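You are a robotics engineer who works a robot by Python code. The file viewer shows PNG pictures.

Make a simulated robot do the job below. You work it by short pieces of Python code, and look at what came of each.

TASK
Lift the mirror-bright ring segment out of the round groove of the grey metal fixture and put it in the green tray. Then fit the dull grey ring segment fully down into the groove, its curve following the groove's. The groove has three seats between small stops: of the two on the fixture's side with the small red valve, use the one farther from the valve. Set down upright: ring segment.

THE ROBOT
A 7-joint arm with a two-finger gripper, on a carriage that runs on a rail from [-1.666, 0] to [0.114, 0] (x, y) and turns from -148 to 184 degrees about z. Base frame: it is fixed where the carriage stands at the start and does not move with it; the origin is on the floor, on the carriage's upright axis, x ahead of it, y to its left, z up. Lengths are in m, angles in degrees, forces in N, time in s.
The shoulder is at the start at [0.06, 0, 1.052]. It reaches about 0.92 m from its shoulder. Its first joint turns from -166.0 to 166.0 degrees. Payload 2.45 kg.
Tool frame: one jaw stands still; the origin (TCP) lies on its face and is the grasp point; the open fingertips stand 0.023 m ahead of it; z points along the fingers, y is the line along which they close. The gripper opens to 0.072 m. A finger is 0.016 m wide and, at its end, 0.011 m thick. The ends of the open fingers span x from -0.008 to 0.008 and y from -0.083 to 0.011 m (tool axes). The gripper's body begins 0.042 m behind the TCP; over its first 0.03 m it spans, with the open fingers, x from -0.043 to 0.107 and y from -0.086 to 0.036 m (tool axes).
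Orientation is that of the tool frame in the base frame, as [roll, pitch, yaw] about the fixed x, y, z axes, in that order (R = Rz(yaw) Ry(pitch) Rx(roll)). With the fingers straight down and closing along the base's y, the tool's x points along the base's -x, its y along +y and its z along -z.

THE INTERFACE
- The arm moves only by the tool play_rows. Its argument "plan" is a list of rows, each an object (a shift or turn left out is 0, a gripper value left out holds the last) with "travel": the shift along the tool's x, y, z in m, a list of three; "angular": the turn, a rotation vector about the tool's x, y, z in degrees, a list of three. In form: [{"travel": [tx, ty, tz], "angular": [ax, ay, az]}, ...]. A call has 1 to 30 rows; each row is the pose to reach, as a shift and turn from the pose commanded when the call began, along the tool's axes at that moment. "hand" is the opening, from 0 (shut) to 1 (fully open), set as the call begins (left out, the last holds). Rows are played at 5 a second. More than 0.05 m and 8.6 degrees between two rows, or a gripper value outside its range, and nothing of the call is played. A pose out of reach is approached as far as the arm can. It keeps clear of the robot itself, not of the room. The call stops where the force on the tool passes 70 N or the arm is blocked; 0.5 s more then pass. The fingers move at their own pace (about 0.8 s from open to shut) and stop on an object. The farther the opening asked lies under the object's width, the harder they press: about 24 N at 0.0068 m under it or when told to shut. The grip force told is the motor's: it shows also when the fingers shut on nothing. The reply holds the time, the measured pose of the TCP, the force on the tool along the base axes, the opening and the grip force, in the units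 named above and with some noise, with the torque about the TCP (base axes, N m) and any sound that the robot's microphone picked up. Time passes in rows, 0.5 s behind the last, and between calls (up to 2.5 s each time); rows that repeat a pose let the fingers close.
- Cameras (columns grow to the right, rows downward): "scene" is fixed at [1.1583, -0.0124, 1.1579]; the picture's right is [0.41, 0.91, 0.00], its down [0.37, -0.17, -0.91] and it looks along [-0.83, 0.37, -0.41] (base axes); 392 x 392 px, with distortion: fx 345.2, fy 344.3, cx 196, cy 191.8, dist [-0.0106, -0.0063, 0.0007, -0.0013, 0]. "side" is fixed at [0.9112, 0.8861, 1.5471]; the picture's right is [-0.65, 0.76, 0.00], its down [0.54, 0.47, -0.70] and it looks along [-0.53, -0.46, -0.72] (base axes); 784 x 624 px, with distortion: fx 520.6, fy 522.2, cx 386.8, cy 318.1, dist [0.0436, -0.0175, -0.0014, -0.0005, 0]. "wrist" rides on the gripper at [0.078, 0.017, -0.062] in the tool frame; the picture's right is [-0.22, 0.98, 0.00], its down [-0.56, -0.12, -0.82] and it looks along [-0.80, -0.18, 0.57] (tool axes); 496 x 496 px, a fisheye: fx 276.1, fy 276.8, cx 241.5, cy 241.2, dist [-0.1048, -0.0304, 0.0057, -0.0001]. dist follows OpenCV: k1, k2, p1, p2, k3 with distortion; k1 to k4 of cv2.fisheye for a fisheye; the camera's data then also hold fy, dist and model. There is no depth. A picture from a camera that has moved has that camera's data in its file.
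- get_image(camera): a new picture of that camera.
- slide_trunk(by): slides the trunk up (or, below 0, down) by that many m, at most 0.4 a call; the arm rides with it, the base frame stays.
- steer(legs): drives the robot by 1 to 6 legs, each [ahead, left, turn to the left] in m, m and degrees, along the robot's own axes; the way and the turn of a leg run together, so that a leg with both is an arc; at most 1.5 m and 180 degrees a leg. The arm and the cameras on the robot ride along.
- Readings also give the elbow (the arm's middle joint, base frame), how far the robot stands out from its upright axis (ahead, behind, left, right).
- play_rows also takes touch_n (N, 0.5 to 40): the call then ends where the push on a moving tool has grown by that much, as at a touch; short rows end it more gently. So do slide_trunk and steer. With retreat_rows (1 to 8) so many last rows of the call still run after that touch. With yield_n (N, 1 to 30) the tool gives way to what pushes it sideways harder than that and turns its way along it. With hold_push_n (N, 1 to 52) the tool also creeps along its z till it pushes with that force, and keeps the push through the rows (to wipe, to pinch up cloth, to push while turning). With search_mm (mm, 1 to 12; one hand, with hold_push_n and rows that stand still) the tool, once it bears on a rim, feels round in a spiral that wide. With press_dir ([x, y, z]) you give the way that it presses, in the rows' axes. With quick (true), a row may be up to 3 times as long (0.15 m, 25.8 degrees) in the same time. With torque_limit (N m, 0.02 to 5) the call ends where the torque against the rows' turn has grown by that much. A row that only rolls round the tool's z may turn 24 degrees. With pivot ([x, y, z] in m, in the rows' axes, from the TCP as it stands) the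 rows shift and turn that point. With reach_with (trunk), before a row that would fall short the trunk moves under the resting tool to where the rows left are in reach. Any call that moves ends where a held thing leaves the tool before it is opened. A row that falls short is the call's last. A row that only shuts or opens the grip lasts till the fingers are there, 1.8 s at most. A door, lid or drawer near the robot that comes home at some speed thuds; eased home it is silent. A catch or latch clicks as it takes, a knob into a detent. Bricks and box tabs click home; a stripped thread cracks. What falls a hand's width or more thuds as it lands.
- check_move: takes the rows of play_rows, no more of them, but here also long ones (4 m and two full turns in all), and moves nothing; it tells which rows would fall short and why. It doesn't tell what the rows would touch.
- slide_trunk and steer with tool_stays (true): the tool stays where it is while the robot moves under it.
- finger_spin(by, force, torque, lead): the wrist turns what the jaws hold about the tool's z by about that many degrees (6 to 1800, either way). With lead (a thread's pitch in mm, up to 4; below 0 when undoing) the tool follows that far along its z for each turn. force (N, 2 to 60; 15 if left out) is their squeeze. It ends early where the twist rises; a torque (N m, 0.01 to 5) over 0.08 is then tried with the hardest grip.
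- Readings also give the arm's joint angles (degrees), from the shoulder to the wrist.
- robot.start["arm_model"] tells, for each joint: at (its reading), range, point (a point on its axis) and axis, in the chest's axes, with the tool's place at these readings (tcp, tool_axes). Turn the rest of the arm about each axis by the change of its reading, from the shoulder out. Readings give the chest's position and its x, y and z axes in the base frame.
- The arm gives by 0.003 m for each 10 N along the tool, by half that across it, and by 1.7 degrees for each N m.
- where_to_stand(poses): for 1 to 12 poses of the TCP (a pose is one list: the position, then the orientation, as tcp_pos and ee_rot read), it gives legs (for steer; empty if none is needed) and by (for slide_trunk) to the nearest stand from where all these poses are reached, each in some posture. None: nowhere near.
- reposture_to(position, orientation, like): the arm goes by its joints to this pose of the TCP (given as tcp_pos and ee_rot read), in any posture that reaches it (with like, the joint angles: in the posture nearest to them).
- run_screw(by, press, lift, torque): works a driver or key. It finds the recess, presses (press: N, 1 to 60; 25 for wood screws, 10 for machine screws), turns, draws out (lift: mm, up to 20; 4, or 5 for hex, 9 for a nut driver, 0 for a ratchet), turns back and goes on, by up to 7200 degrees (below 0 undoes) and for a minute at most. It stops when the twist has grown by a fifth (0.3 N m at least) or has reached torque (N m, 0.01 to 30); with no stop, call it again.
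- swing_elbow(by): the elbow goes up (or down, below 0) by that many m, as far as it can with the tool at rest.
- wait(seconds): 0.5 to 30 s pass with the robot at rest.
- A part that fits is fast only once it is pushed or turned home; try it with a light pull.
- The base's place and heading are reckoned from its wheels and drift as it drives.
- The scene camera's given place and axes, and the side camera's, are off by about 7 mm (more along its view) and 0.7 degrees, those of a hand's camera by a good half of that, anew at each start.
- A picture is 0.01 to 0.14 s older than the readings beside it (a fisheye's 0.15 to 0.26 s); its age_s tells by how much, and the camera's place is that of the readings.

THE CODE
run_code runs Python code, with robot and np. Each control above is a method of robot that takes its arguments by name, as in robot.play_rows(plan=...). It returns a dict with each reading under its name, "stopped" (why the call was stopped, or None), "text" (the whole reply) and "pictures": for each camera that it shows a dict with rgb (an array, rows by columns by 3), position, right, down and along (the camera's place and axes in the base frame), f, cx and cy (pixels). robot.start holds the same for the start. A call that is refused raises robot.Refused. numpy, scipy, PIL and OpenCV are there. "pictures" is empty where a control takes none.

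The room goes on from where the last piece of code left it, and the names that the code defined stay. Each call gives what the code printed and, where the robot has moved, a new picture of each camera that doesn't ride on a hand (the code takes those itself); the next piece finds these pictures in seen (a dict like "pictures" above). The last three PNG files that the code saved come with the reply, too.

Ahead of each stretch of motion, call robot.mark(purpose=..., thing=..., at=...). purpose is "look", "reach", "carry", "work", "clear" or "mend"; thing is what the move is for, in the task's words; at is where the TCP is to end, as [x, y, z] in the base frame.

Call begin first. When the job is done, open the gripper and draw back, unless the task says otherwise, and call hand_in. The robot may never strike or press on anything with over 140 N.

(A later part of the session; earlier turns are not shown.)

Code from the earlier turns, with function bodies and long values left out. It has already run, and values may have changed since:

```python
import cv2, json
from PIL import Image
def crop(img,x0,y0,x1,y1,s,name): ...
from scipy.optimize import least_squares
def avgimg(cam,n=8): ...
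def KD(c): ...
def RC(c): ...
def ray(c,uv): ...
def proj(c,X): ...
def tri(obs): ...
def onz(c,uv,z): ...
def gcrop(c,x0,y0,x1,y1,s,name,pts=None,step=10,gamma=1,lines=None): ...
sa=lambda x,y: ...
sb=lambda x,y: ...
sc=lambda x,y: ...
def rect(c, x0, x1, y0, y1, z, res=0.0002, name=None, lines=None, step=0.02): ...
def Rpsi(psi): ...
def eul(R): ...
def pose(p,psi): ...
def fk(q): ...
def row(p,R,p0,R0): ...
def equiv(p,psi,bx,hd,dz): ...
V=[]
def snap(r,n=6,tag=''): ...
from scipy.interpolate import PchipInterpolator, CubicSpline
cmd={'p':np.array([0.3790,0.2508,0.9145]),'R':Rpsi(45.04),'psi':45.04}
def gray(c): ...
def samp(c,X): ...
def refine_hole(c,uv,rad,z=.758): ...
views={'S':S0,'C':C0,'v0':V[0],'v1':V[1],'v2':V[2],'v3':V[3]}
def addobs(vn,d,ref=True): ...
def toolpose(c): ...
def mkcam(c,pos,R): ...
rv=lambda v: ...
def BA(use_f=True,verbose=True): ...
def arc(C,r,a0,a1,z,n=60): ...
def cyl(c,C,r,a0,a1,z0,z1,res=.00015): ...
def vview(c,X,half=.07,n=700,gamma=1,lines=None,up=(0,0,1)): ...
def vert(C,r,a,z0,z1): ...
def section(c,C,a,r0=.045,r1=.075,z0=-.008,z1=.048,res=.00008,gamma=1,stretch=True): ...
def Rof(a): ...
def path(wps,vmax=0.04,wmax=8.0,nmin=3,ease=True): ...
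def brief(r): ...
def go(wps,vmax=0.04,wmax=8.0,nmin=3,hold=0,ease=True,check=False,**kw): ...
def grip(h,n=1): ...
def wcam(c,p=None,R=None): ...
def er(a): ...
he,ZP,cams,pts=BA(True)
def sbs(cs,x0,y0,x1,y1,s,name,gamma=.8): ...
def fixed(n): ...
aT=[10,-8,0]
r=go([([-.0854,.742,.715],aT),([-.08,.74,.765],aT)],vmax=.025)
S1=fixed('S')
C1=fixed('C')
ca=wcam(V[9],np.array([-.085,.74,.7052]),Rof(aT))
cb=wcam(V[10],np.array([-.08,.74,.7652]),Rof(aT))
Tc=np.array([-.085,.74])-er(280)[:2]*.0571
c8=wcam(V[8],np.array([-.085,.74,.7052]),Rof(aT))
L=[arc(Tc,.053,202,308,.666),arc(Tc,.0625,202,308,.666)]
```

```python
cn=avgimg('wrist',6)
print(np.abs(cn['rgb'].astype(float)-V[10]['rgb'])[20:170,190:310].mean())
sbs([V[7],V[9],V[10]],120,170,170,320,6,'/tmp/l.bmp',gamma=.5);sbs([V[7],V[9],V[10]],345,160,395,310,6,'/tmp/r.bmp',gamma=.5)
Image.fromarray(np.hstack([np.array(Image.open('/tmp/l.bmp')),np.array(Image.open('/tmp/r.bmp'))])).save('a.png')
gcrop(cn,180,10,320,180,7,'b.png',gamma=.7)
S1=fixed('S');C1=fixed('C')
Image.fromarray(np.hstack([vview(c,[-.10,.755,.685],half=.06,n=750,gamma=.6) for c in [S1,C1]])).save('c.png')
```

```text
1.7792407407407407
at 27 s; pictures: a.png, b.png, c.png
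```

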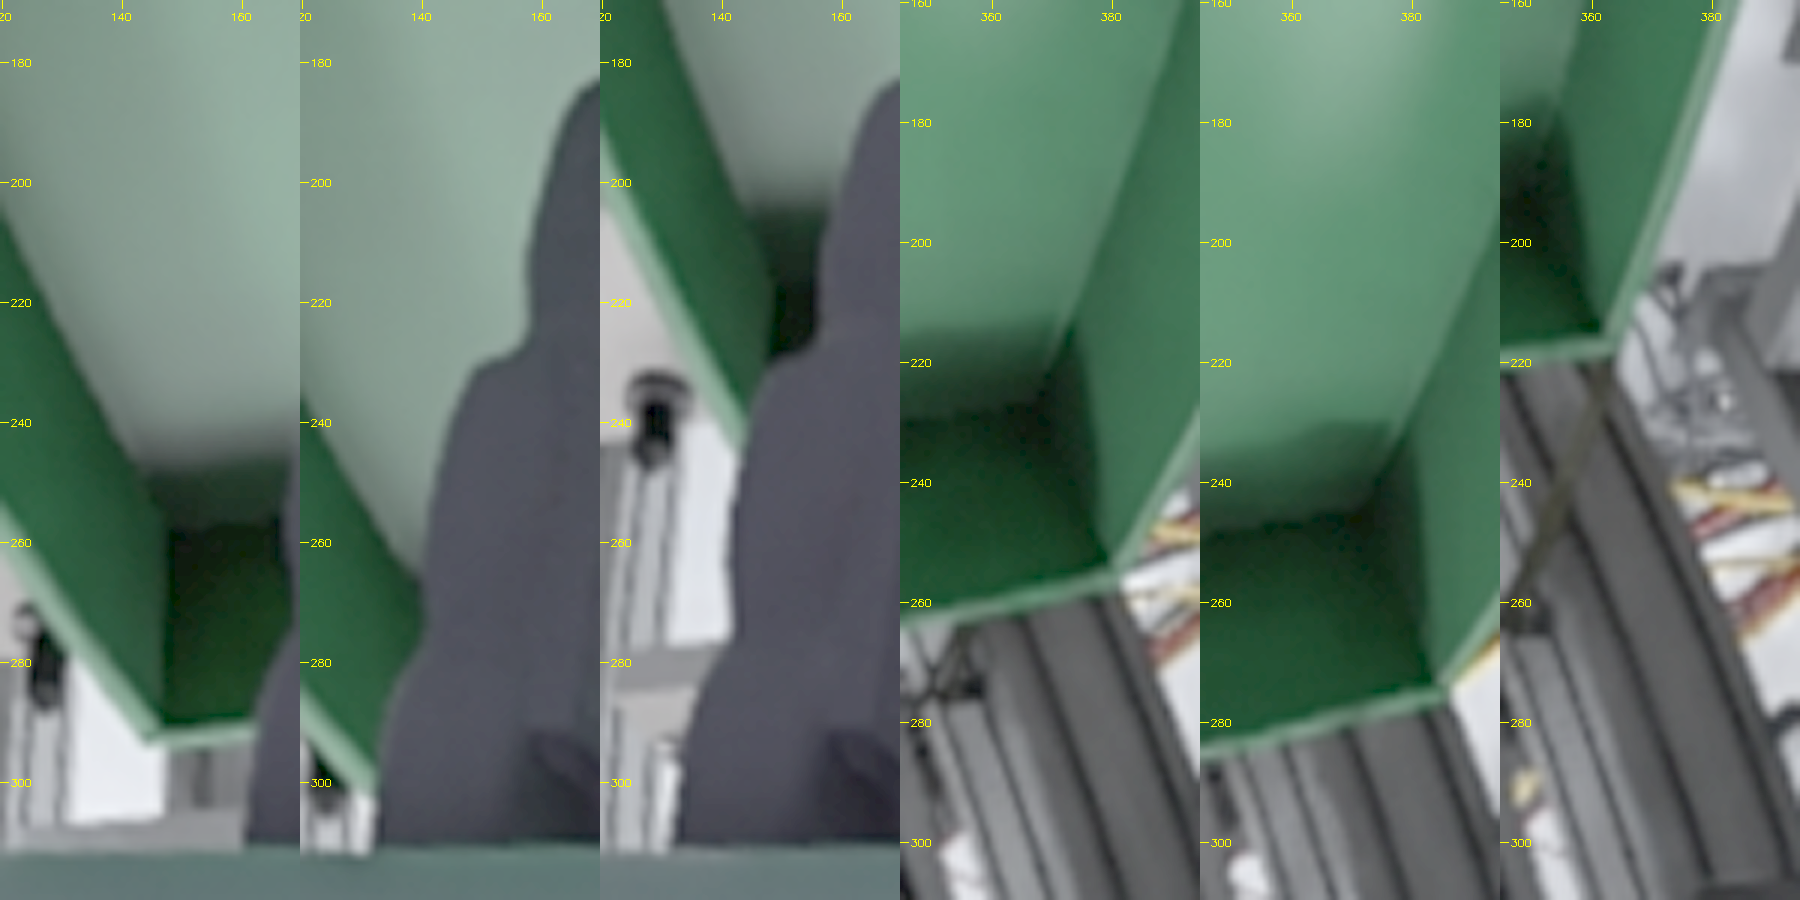

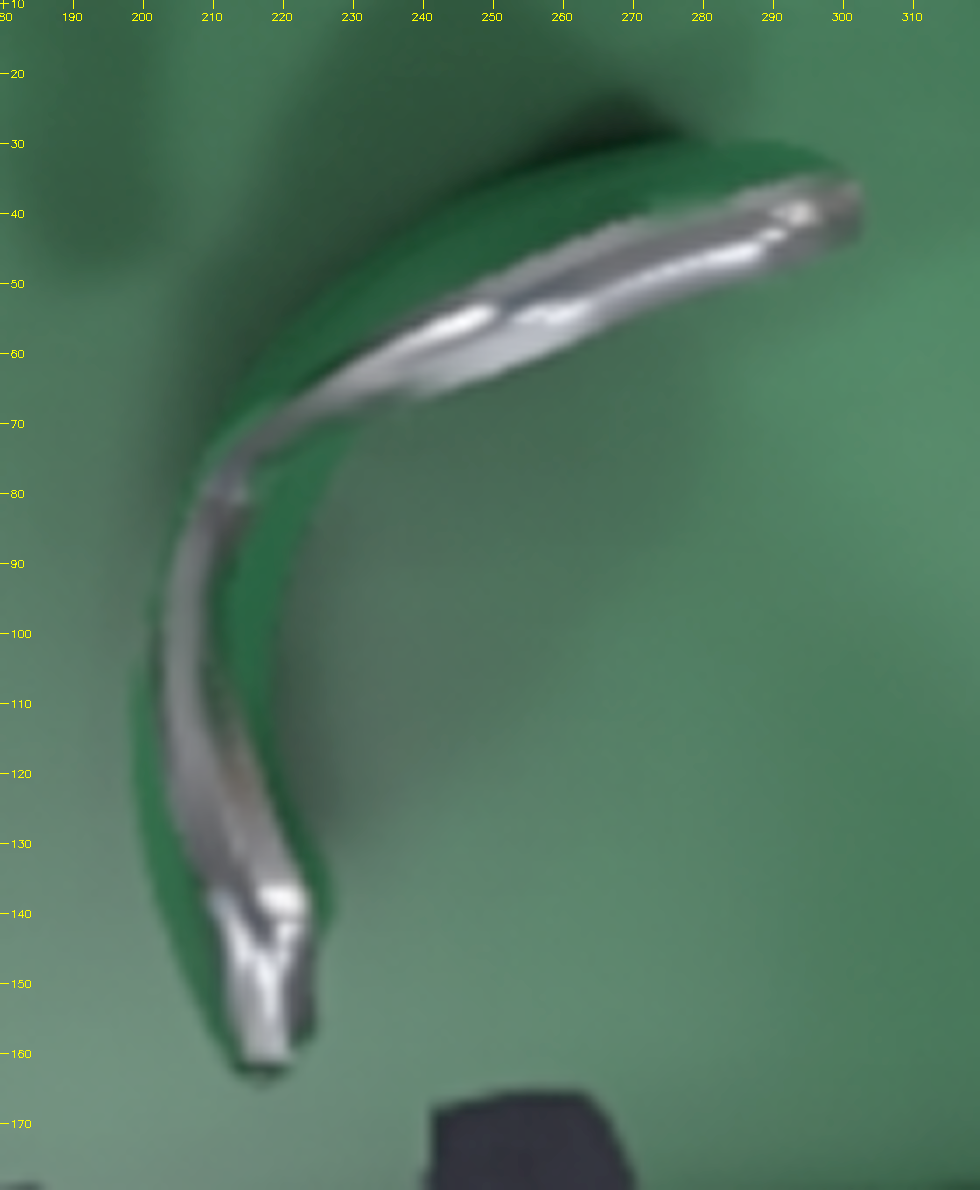

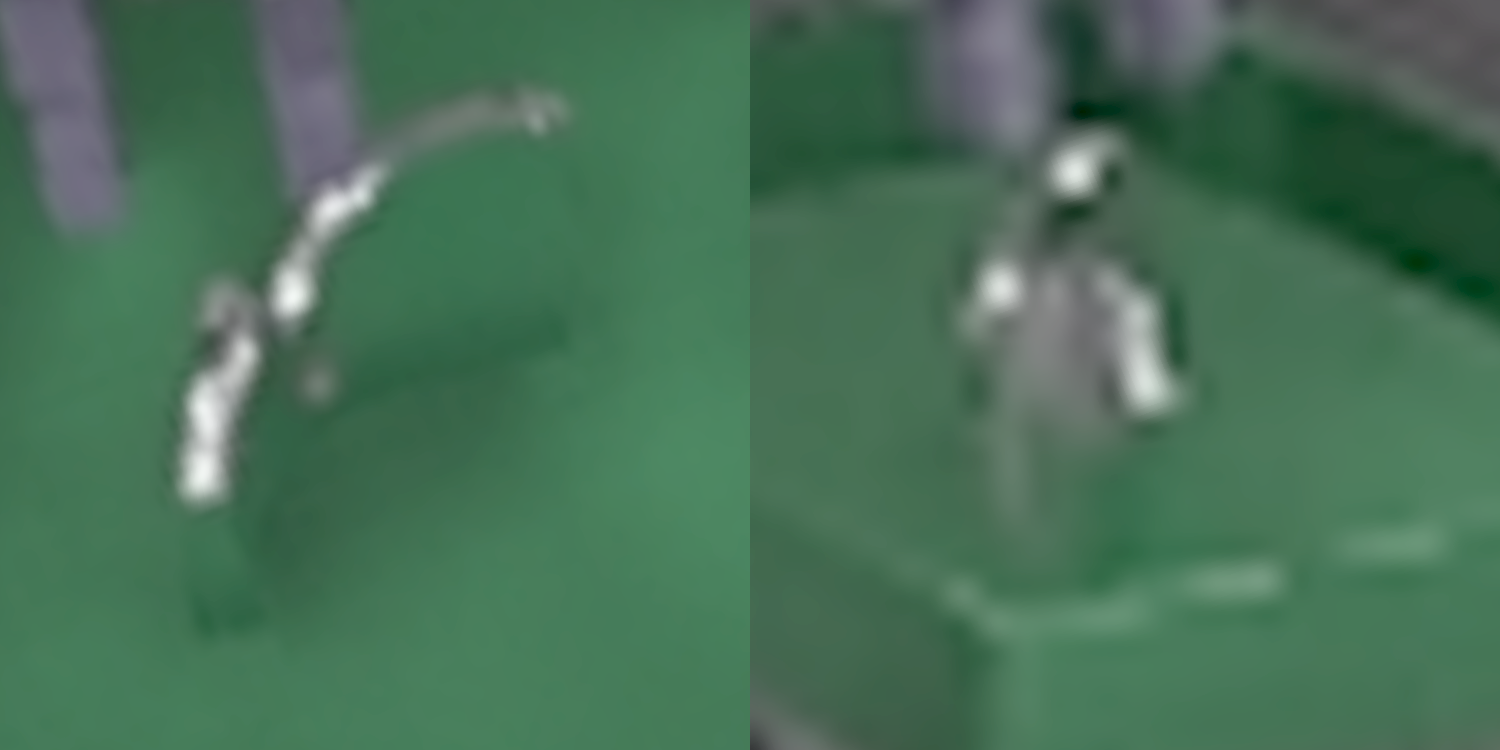

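```python
c7=wcam(V[7],np.array([-.085,.74,.722]),Rof(aT))
print('floor corner',tri([(c7,(368,226)),(ca,(373,244)),(cb,(351,191))]))
print('rim corner',tri([(c7,(380.5,254.5)),(ca,(384.5,273.5)),(cb,(362,215.5))]))
print(onz(c7,(148,258),.666),onz(c7,(146.5,290.5),.696))
# shape model: local frame, ring centre at origin, foot at z=0, arc centred on 180 deg
TK=np.array([-1,-.7,-.45,-.22,0,.22,.45,.7,1]);VK=np.array([0,.2,.45,.7,.93,1])
shape0=np.r_[53., [41,44,41,32,18,34,46,43,31], [53,53.2,55,57.5,59.3,61], [62.5,62.7,65,66,64.8,63]]
def mesh(sh,nt=61,nv=22):
    t=np.linspace(-1,1,nt);v=np.r_[np.linspace(0,.9,nv-3),.94,.975,1]
    H=PchipInterpolator(TK,sh[1:10])(t);ri=PchipInterpolator(VK,sh[10:16])(v);ro=PchipInterpolator(VK,sh[16:22])(v)
    rr=np.r_[ri,ro[::-1]];vv=np.r_[v,v[::-1]];a=np.radians(180+t*sh[0])
    return np.stack([np.outer(np.cos(a),rr),np.outer(np.sin(a),rr),np.outer(H,vv)],-1)*1e-3
PIV=np.array([-.052,0,0.])
def place(M,ps):  # ps: ring centre xyz (m), yaw, tilt x, tilt y (deg, about the foot's middle)
    Rt=rv([ps[4],ps[5],0]);return ((M-PIV)@Rt.T+PIV)@rv([0,0,ps[3]]).T+ps[:3]
def silh(c,X,s=6):
    uv=proj(c,X.reshape(-1,3)).reshape(X.shape[0],X.shape[1],2);o=np.floor(uv.reshape(-1,2).min(0))-3
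    q=np.round((uv-o)*s*16).astype(np.int32);sz=(q.reshape(-1,2).max(0)//16+3*s)
    m=np.zeros((sz[1],sz[0]),np.uint8);q2=np.concatenate([q,q[:,:1]],1)
    for Q in np.stack([q2[:-1,:-1],q2[1:,:-1],q2[1:,1:],q2[:-1,1:]],2).reshape(-1,4,2): cv2.fillConvexPoly(m,Q,1,8,4)
    cv2.fillPoly(m,[q[0]],1,8,4);cv2.fillPoly(m,[q[-1]],1,8,4)
    ct=max(cv2.findContours(m,cv2.RETR_EXTERNAL,cv2.CHAIN_APPROX_NONE)[0],key=len)[:,0]/s+o
    return ct,uv
def over(c,X,size=600,pad=.18,gamma=.7,extra=[]):
    ct,uv=silh(c,X);lo=ct.min(0);hi=ct.max(0);w=(hi-lo).max()*(1+2*pad);o=(lo+hi)/2-w/2;k=size/w
    im=cv2.warpAffine(c['rgb'],np.array([[k,0,-o[0]*k],[0,k,-o[1]*k]]),(size,size),flags=cv2.INTER_CUBIC);im=(255*(im/255.)**gamma).astype(np.uint8)
    for p in ct[::max(1,len(ct)//150)]: cv2.circle(im,tuple(np.round((p-o)*k).astype(int).tolist()),1,(255,0,0),-1)
    for L in extra: cv2.polylines(im,[np.round((proj(c,L)-o)*k*16).astype(np.int32)],False,(0,255,255),1,cv2.LINE_AA,4)
    return im
G=np.array([.7179,.2417]);D=np.array([.769,.4595])
psB=np.r_[G,ZP-.007,0,0,0];psD=np.r_[D,ZP,0,0,0];M=mesh(shape0)
Image.fromarray(np.vstack([np.hstack([over(cams[v],place(M,psB)) for v in ['v2','v3','v4']]),np.hstack([over(cams['C'],place(M,psB))]+[over(cams[v],place(M,psD)) for v in 'SC'])])).save('a.png')
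```

```text
floor corner (array([0.01266043, 0.85644386, 0.66381863]), [array([-0.9,  1.7]), array([ 1.1, -1.4]), array([-0.2, -0.4])])
rim corner (array([0.01644865, 0.85766738, 0.69266345]), [array([-1.7,  1.7]), array([ 1.1, -1. ]), array([ 0.6, -0.6])])
[0.00779039 0.66626587 0.666     ] [0.00705781 0.66657629 0.696     ]
at 27 s; pictures: a.png
```

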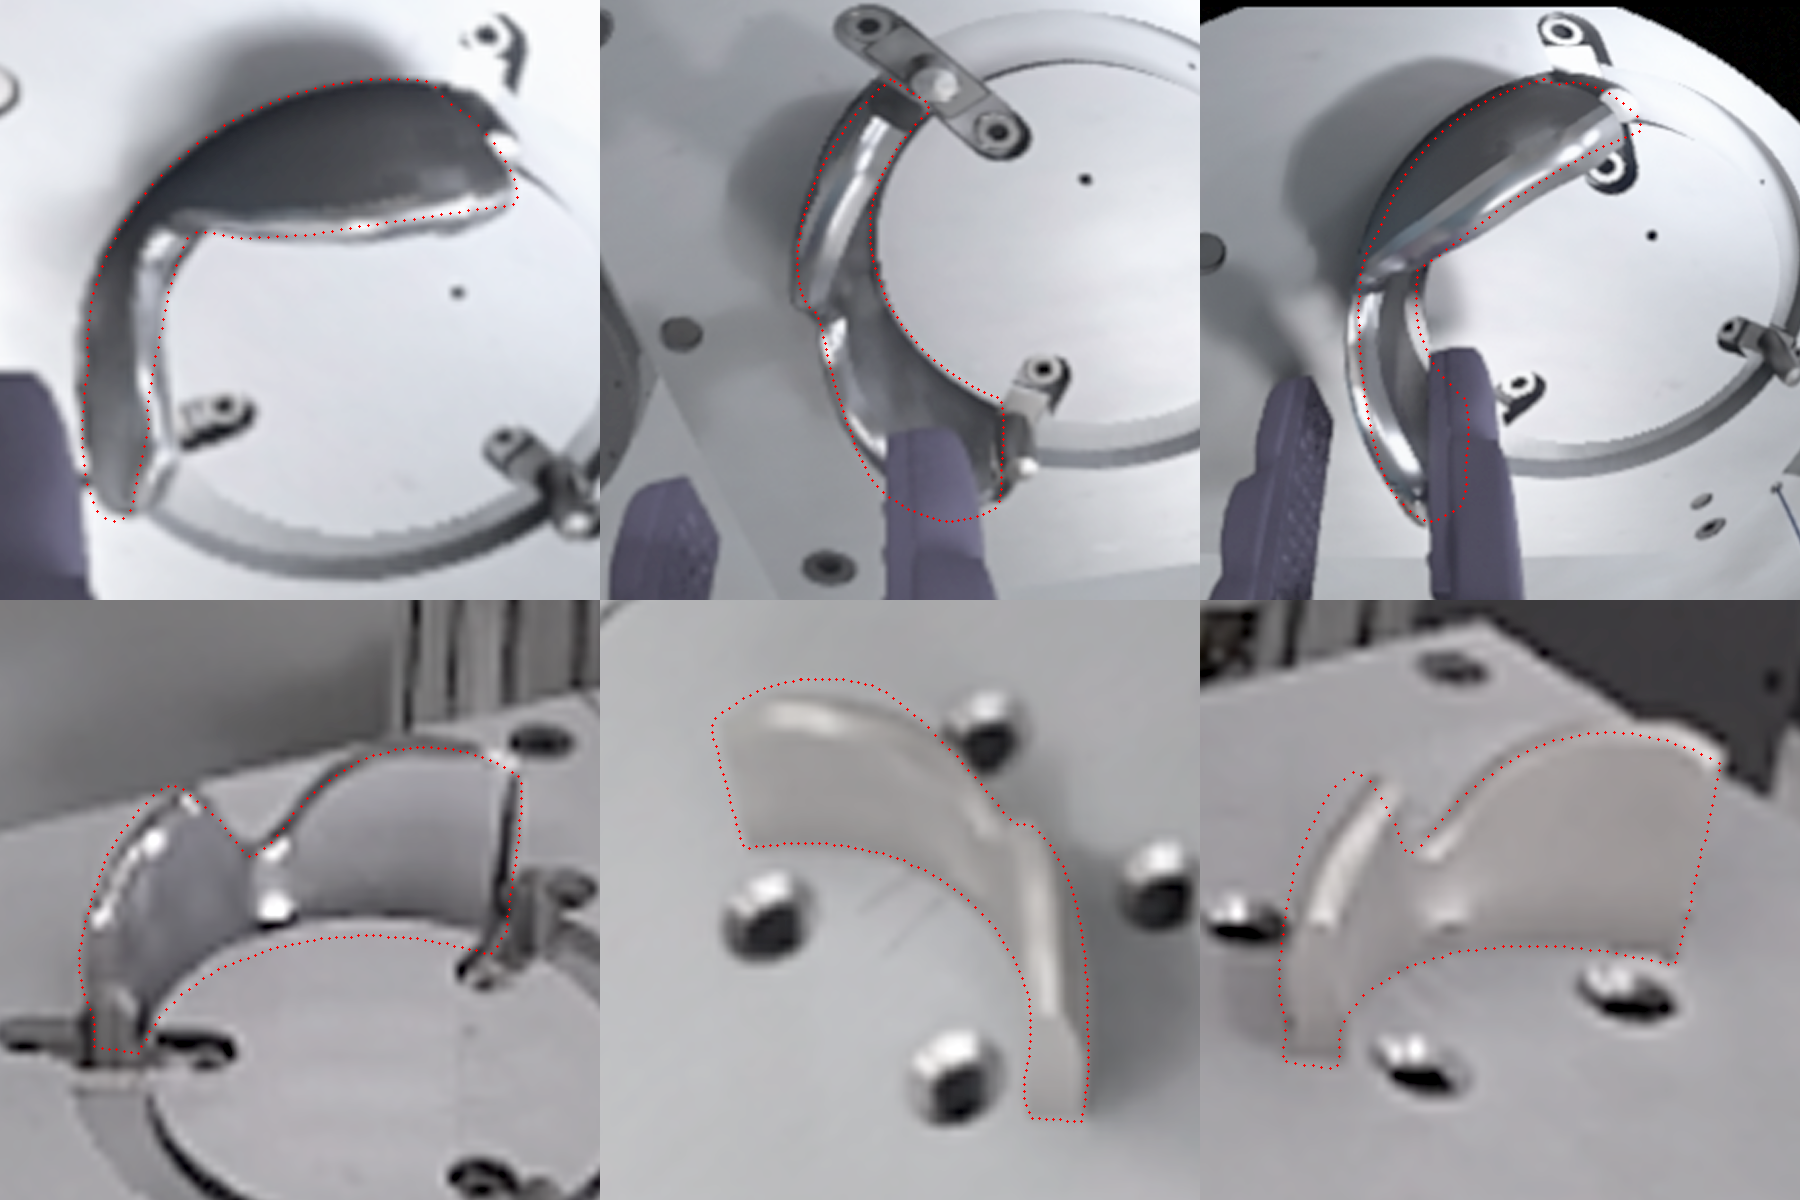

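```python
from scipy.spatial import cKDTree
def fig(ptsl,s,o): return (np.array(ptsl,float)+.5)/s-.5+o
def figo(c,X,ptsl,off=(0,0),size=600,pad=.18):
    ct,uv=silh(c,X);lo=ct.min(0);hi=ct.max(0);w=(hi-lo).max()*(1+2*pad);o=(lo+hi)/2-w/2;k=size/w
    return (np.array(ptsl,float)-off)/k+o
XB=place(M,psB)
SB=[(cams['v4'],'groove',fig([(612,175),(632,210),(635,248),(570,280),(480,335),(380,395),(295,445),(165,470),(150,540),(145,610),(155,700),(180,780),(230,860),(283,908),(253,520),(260,570),(285,630)],3.6,(160,0))),
(cams['v3'],'groove',fig([(110,350),(85,440),(68,530),(70,595),(115,630),(125,700),(160,790),(225,875)],5,(195,5))),
(cams['v2'],'groove',figo(cams['v2'],XB,[(490,135),(510,175),(515,205),(440,232),(350,241),(270,238),(205,233),(180,270),(168,330),(168,400),(177,460),(165,495),(125,515),(95,490),(80,430),(77,350)])),
(cams['C'],'groove',figo(cams['C'],XB,[(85,930),(110,860),(150,808),(182,790),(215,815),(250,853),(290,820),(340,765),(400,738),(460,740),(512,760),(513,820)],(0,600))),
(c7,'hand',fig([(518,132),(480,138),(420,165),(350,205),(300,250),(260,300),(232,355),(205,410),(185,465),(170,530),(161,600),(560,137),(600,150),(638,172),(657,205),(666,245),(640,265),(580,300),(500,355),(420,405),(350,428),(295,447),(284,480),(282,520),(288,570),(170,700),(195,780),(230,850),(285,918)],3.6,(160,0))),
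(cb,'tray',fig([(690,136),(620,143),(540,168),(440,210),(350,272),(270,355),(205,460),(175,530),(157,620),(133,710),(135,780),(150,880),(190,985),(235,1075),(265,1085),(315,1035),(318,960),(332,910),(320,860),(285,780),(270,700),(280,600),(305,520),(355,420),(450,390),(560,350),(680,305),(790,270),(860,237),(860,185),(820,158),(760,142)],7,(180,10))),
(ca,'open',fig([(548,154),(480,160),(400,190),(330,240),(275,300),(235,380),(218,460),(212,540),(222,620),(250,700),(280,760),(315,760),(322,700),(324,600),(300,540),(293,480),(315,400),(400,380),(500,358),(600,322),(680,293),(708,262),(700,225),(650,192),(600,172)],3,(130,0)))]
def fitsil(data,shape,poses,psig,ssig=None,it=8,sprior=None):
    names=list(poses);P0={k:np.array(v,float) for k,v in poses.items()};sc_=np.array([1e-3]*3+[1]*3)
    ns=len(shape) if ssig is not None else 0;x=np.zeros(ns+6*len(names))
    def un(x): return (shape+x[:ns] if ns else shape),{k:P0[k]+x[ns+6*i:ns+6*i+6]*sc_ for i,k in enumerate(names)}
    for _ in range(it):
        sh,ps=un(x);Mm=mesh(sh,91,28);cor=[]
        for c,k,pp in data:
            ct,uv=silh(c,place(Mm,ps[k]));i=cKDTree(ct).query(pp)[1];tg=ct[(i+8)%len(ct)]-ct[i-8];n=np.c_[-tg[:,1],tg[:,0]];n/=np.linalg.norm(n,axis=1)[:,None]
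            uv=uv.reshape(-1,2);j=cKDTree(uv).query(ct[i])[1];cor.append((j,n,ct[i]-uv[j]))
        def res(x):
            sh,ps=un(x);Mf=(mesh(sh,91,28) if ns else Mm).reshape(-1,3);o=[]
            for (c,k,pp),(j,n,of) in zip(data,cor): o.append(((proj(c,place(Mf[j],ps[k]))+of-pp)*n).sum(1)/(.7 if c['model']=='fisheye' else .4))
            if ns: o.append(x[:ns]/ssig)
            for i,k in enumerate(names): o.append(x[ns+6*i:ns+6*i+6]/np.array(psig[k]))
            return np.concatenate(o)
        s=least_squares(res,x,loss='soft_l1',f_scale=1.5,max_nfev=6);x=s.x
    sh,ps=un(x);sd=np.sqrt(np.diag(np.linalg.inv(s.jac.T@s.jac)));N=sum(len(d[2]) for d in data)
    print('rms',np.sqrt(np.mean(s.fun[:N]**2)).round(2),'shape',sh.round(1).tolist())
    for i,k in enumerate(names): print(k,ps[k][:3].round(4),ps[k][3:].round(1),'sd',sd[ns+6*i:ns+6*i+6].round(1))
    return sh,ps
SS=np.r_[1.5,[3]*9,.7,[1.2]*5,.7,[1.2]*5]
shB,PB=fitsil(SB,shape0,{'groove':psB,'hand':np.r_[Tc,.6835,75,0,0],'tray':np.r_[-.085,.795,.665,63,0,0],'open':np.r_[-.085,.795,.665,63,0,0]},{'groove':[1,1,.5,1,.1,.1],'hand':[5]*3+[5]*3,'tray':[10,10,5,10,10,10],'open':[10,10,5,10,10,10]},SS)
MB=mesh(shB)
Image.fromarray(np.vstack([np.hstack([over(c,place(MB,PB[k])) for c,k,_ in SB[:3]]),np.hstack([over(c,place(MB,PB[k])) for c,k,_ in SB[4:]])])).save('a.png')
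Image.fromarray(np.hstack([over(c,place(MB,PB['tray'])) for c in (S1,C1)])).save('b.png')
```

```text
rms 2.24 shape [52.2, 41.6, 46.5, 41.3, 28.8, 18.0, 35.2, 42.5, 42.7, 34.2, 53.7, 53.4, 54.2, 57.9, 56.9, 59.0, 62.4, 63.8, 64.4, 65.8, 64.2, 62.9]
groove [0.7161 0.2419 0.7537] [ 0.5 -0.  -0. ] sd [0.4 0.3 0.5 0.5 0.1 0.1]
hand [-0.0956  0.7968  0.6844] [75.4  1.8 -5.3] sd [0.7 0.4 0.7 0.6 0.7 0.8]
tray [-0.0825  0.7907  0.6637] [60.9  0.9  1.2] sd [0.6 0.5 1.3 0.5 0.8 0.8]
open [-0.0828  0.7887  0.6655] [62.5 -0.9  4.6] sd [0.6 0.5 0.7 0.6 0.6 0.9]
at 27 s; pictures: a.png, b.png
```

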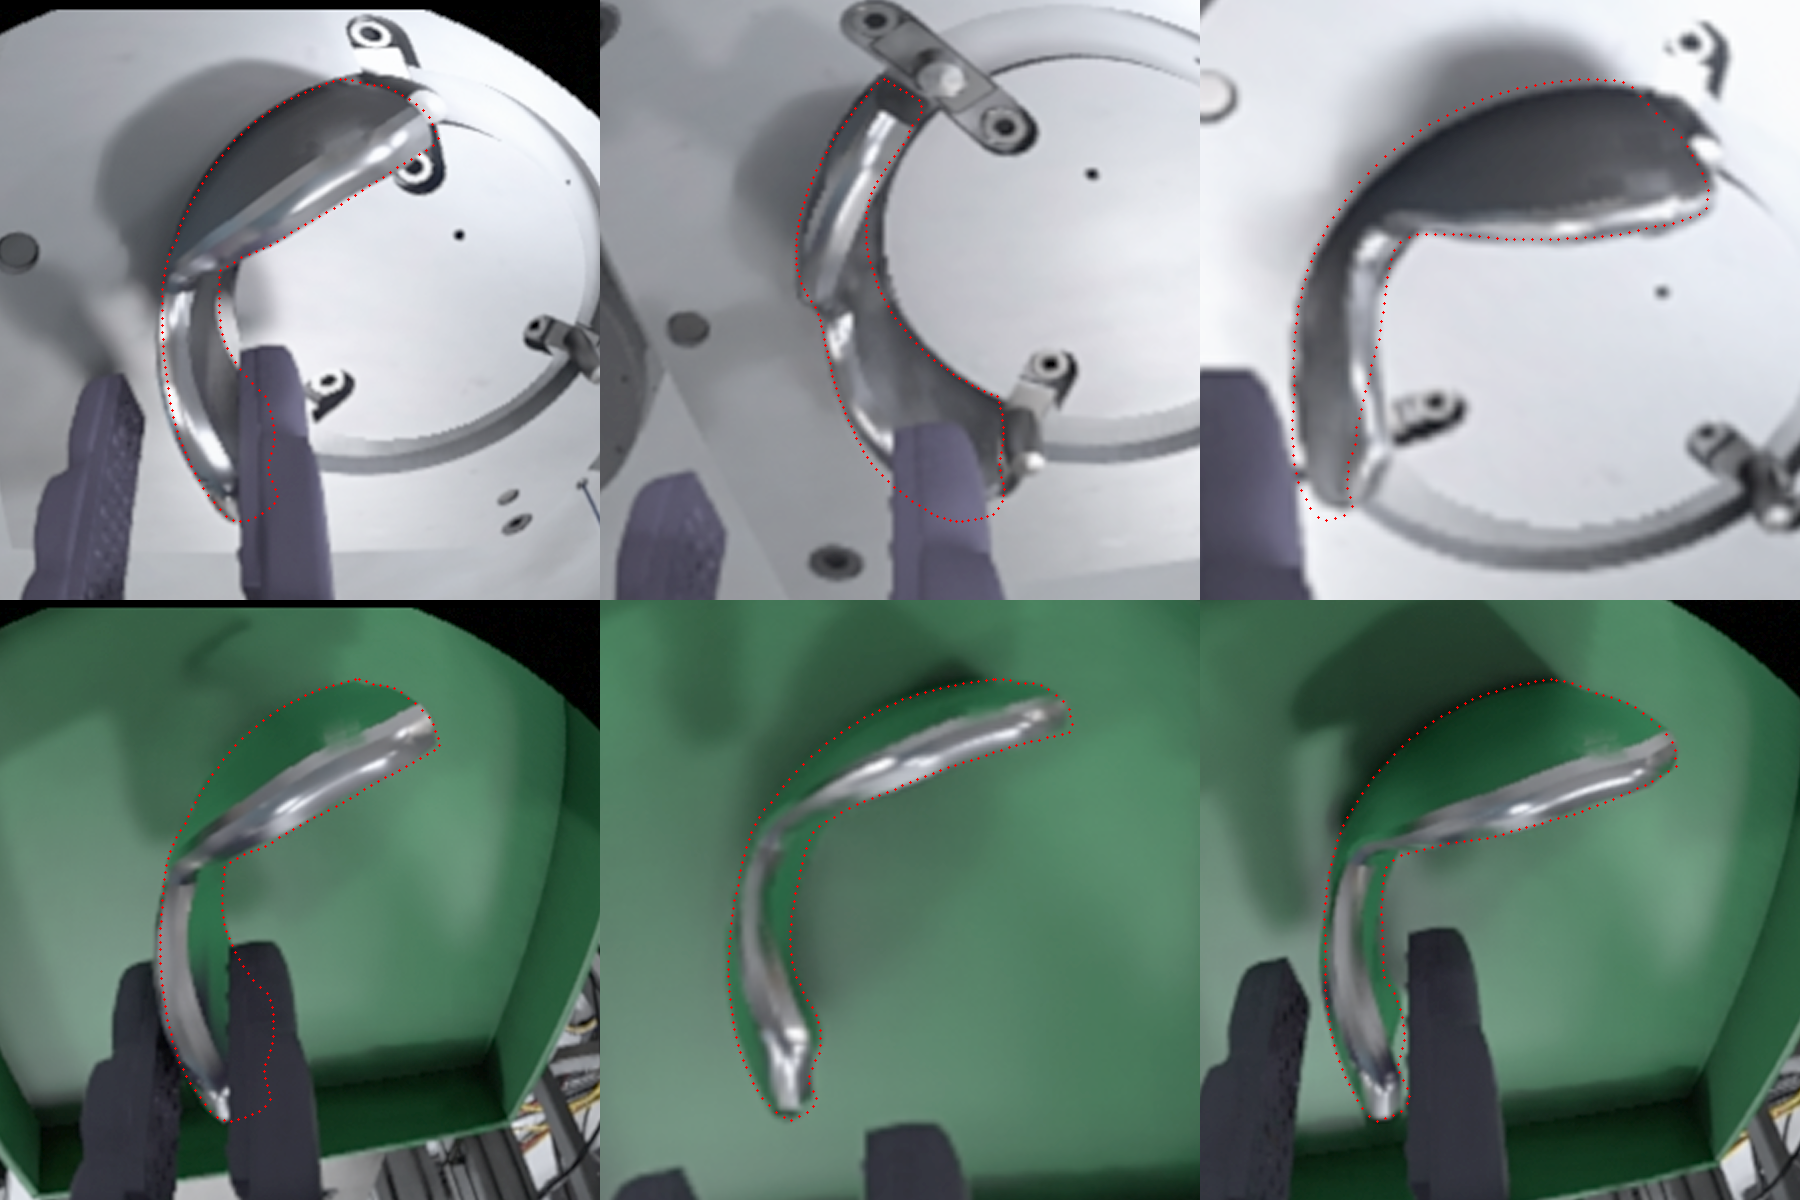

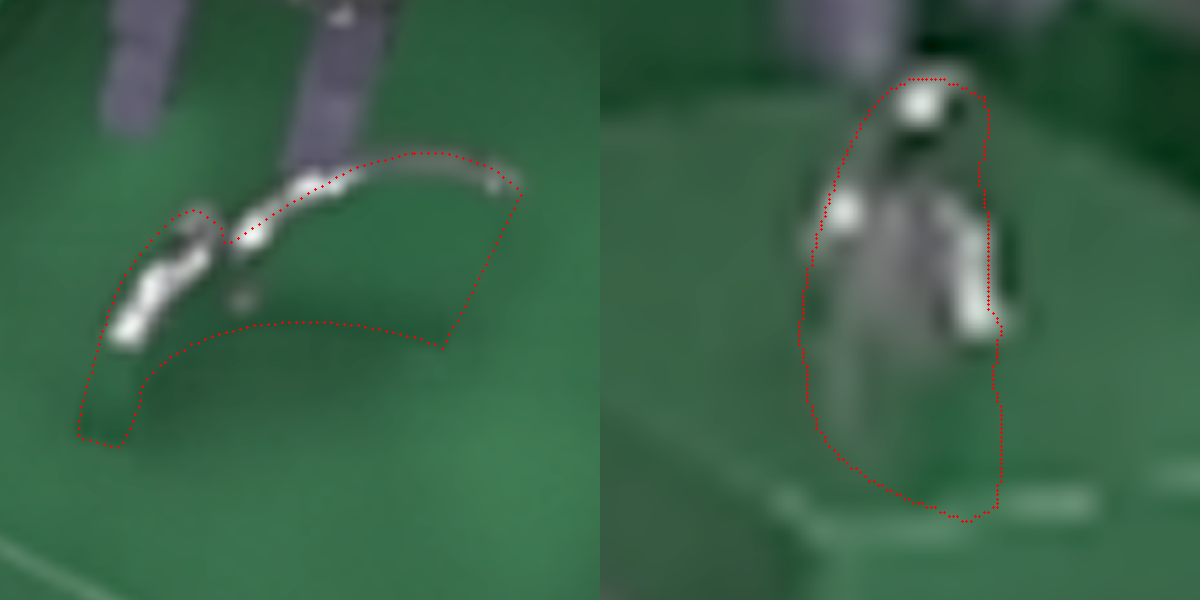

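```python
aD=[-65,-4.5,0]
gD=np.r_[D,ZP+.0375]+er(205)*.0548
robot.mark(purpose="reach",thing="dull grey ring segment",at=[float(x) for x in gD])
wps=[([.02,.70,.805],[2,-7.5,0]),([.33,.585,.86],[-30,-6,0]),([.62,.47,.865],[-60,-4.5,0]),(gD+[0,0,.05],aD)]
r=go(wps,vmax=.045)
c=snap(r,tag='hover dull');gcrop(c,0,0,496,496,2,'a.png',step=50)
gcrop(c,170,10,330,190,6,'b.png')
```

```text
21 rows
t: 31.5
tcp_pos: [0.7171, 0.4362, 0.8479]
ee_rot: [175.6, -0.2, 115.0]
wrist_force: [-0.4, 0.2, 0.1]
ft_torque: [-0.02, -0.01, -0.01]
finger_gap: 0.0239
gripper_force: 0.0
joint angles: [-2.3, 60.5, -29.9, 56.4, 6.6, 76.4, 64.3]
elbow: [0.4183, 0.3006, 1.1141]
joints allow a turn about the tool's z of: [160.0, -270.0]
chest position: [0.1103, -0.0002, 0.941]
cmd [0.7193 0.4363 0.848 ] [-65.   -4.5   0. ]
at 31 s; pictures: scene, side, a.png, b.png
```

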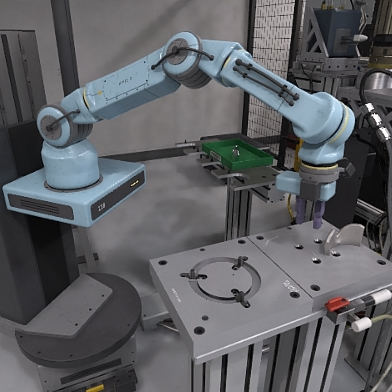

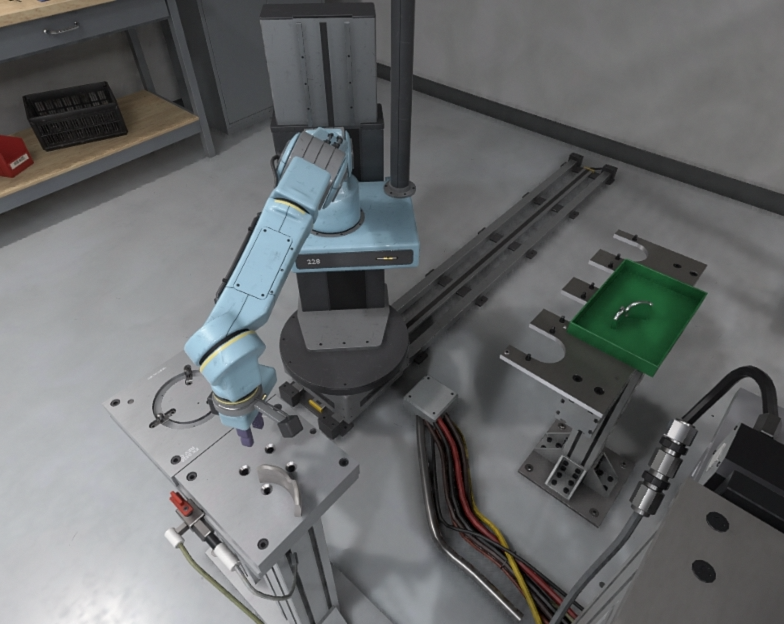

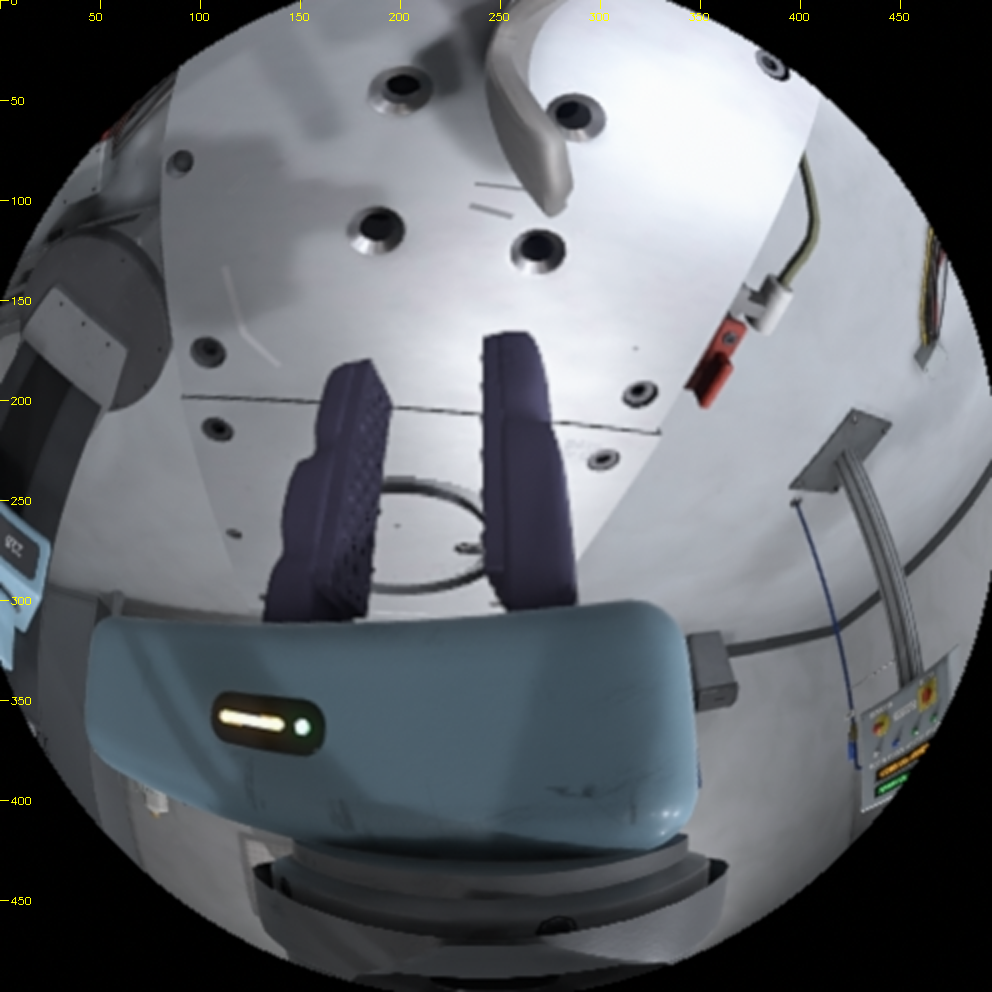

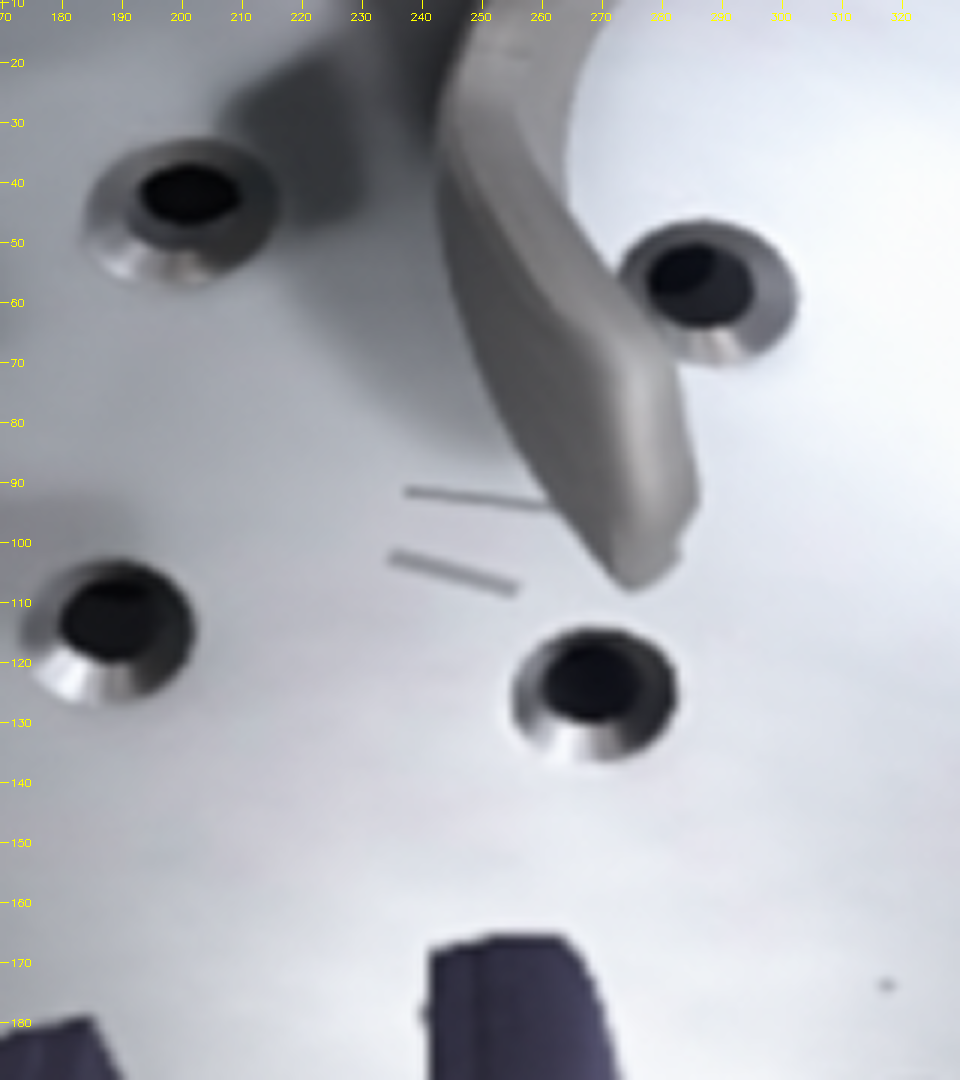

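```python
cn=avgimg('wrist',6);print(np.abs(cn['rgb'].astype(float)-V[-1]['rgb'])[0:110,235:295].mean())
views['v11']=V[11]
addobs('v11',{'h5':sc(207,352),'h7':sc(640,393),'h2':sc(217,429),'h4':sc(603,459),'h8':sc(773,65),'p6':sc(180,163),'p1':sc(234,533)})
he,ZP,cams,pts=BA(True)
S2=fixed('S');C2=fixed('C')
D2=np.array([.775,.508])
L=[arc(D2,.053,127,233,0),arc(D2,.0625,127,233,0)]
Image.fromarray(np.hstack([rect(c,.68,.78,.44,.58,ZP,.00018,lines=L,step=.01) for c in (S2,C2,cams['v11'])])).save('a.png')
gcrop(S2,245,455,320,525,13,'b.png',step=5)
gcrop(C2,315,215,375,260,16,'c.png',step=5)
```

```text
1.2064141414141414
v11 h5 [103.4 176. ] [0.1 0.3] 8.0
v11 h7 [319.8 197. ] [0.  0.7] 7.9
v11 h2 [108.2 214.6] [-0.1  0.3] 7.9
v11 h4 [301.3 229.8] [0.1 0.5] 8.0
v11 h8 [386.2  32.2] [-0.1 -0.1] 7.9
v11 p6 [89.2 81.7] [-0.5  0.4] 5.6
v11 p1 [116.6 266.5] [-0.2  0.2] 4.9
cost 44.0 209 100 he [ 2.16 -0.18 -5.8  -0.14  0.26  0.02] sd [0.5  0.3  0.71 0.07 0.07 0.11 0.72] z 0.7607 fz [-0.61  0.86  0.34] fing [-0.5  0.6  0.2 -0.2  0.2  0.3 -0.2 -0.4  0.1  0.1]
S [-4.5  -0.13  0.57 -0.04  0.08  0.18] rms 0.14
C [-1.36  0.62  4.93  0.26 -0.46  0.14] rms 0.09
v0 [ 0.1  -0.55 -0.28 -0.09  0.01 -0.22] rms 0.18
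v1 [-0.23  0.32 -0.1   0.07  0.01  0.06] rms 0.13
v2 [-0.4  -0.47 -0.29 -0.03  0.07 -0.08] rms 0.12
v3 [-0.3  -0.18 -0.04  0.02 -0.    0.28] rms 0.16
v4 [ 0.34  1.37  0.77  0.03 -0.02  0.  ] rms 0.12
v11 [ 0.59  0.04  0.11 -0.04 -0.06  0.  ] rms 0.09
{'dot': [0.7132, 0.2628, 0.7607], 'h1': [0.6282, 0.1545, 0.7607], 'h2': [0.6247, 0.3332, 0.7607], 'h3': [0.8103, 0.1499, 0.7607], 'h4': [0.8044, 0.3315, 0.7607], 'h5': [0.6263, 0.3785, 0.7607], 'h6': [0.625, 0.5452, 0.7607], 'h7': [0.8041, 0.3764, 0.7607], 'h8': [0.7977, 0.5476, 0.7607], 'p1': [0.6184, 0.2436, 0.7607], 'p3': [0.7909, 0.1685, 0.7607], 'p6': [0.6183, 0.4632, 0.7607], 'hole1': [0.1219, 0.7391, 0.6628], 'hole2': [0.122, 0.7878, 0.6617], 't_far_l': [-0.2822, 0.8558, 0.6962], 't_far_r': [-0.2817, 0.6589, 0.6941], 't_near_l': [0.016, 0.8559, 0.696], 't_near_r': [0.0121, 0.6591, 0.6934]}
at 31 s; pictures: a.png, b.png, c.png
```

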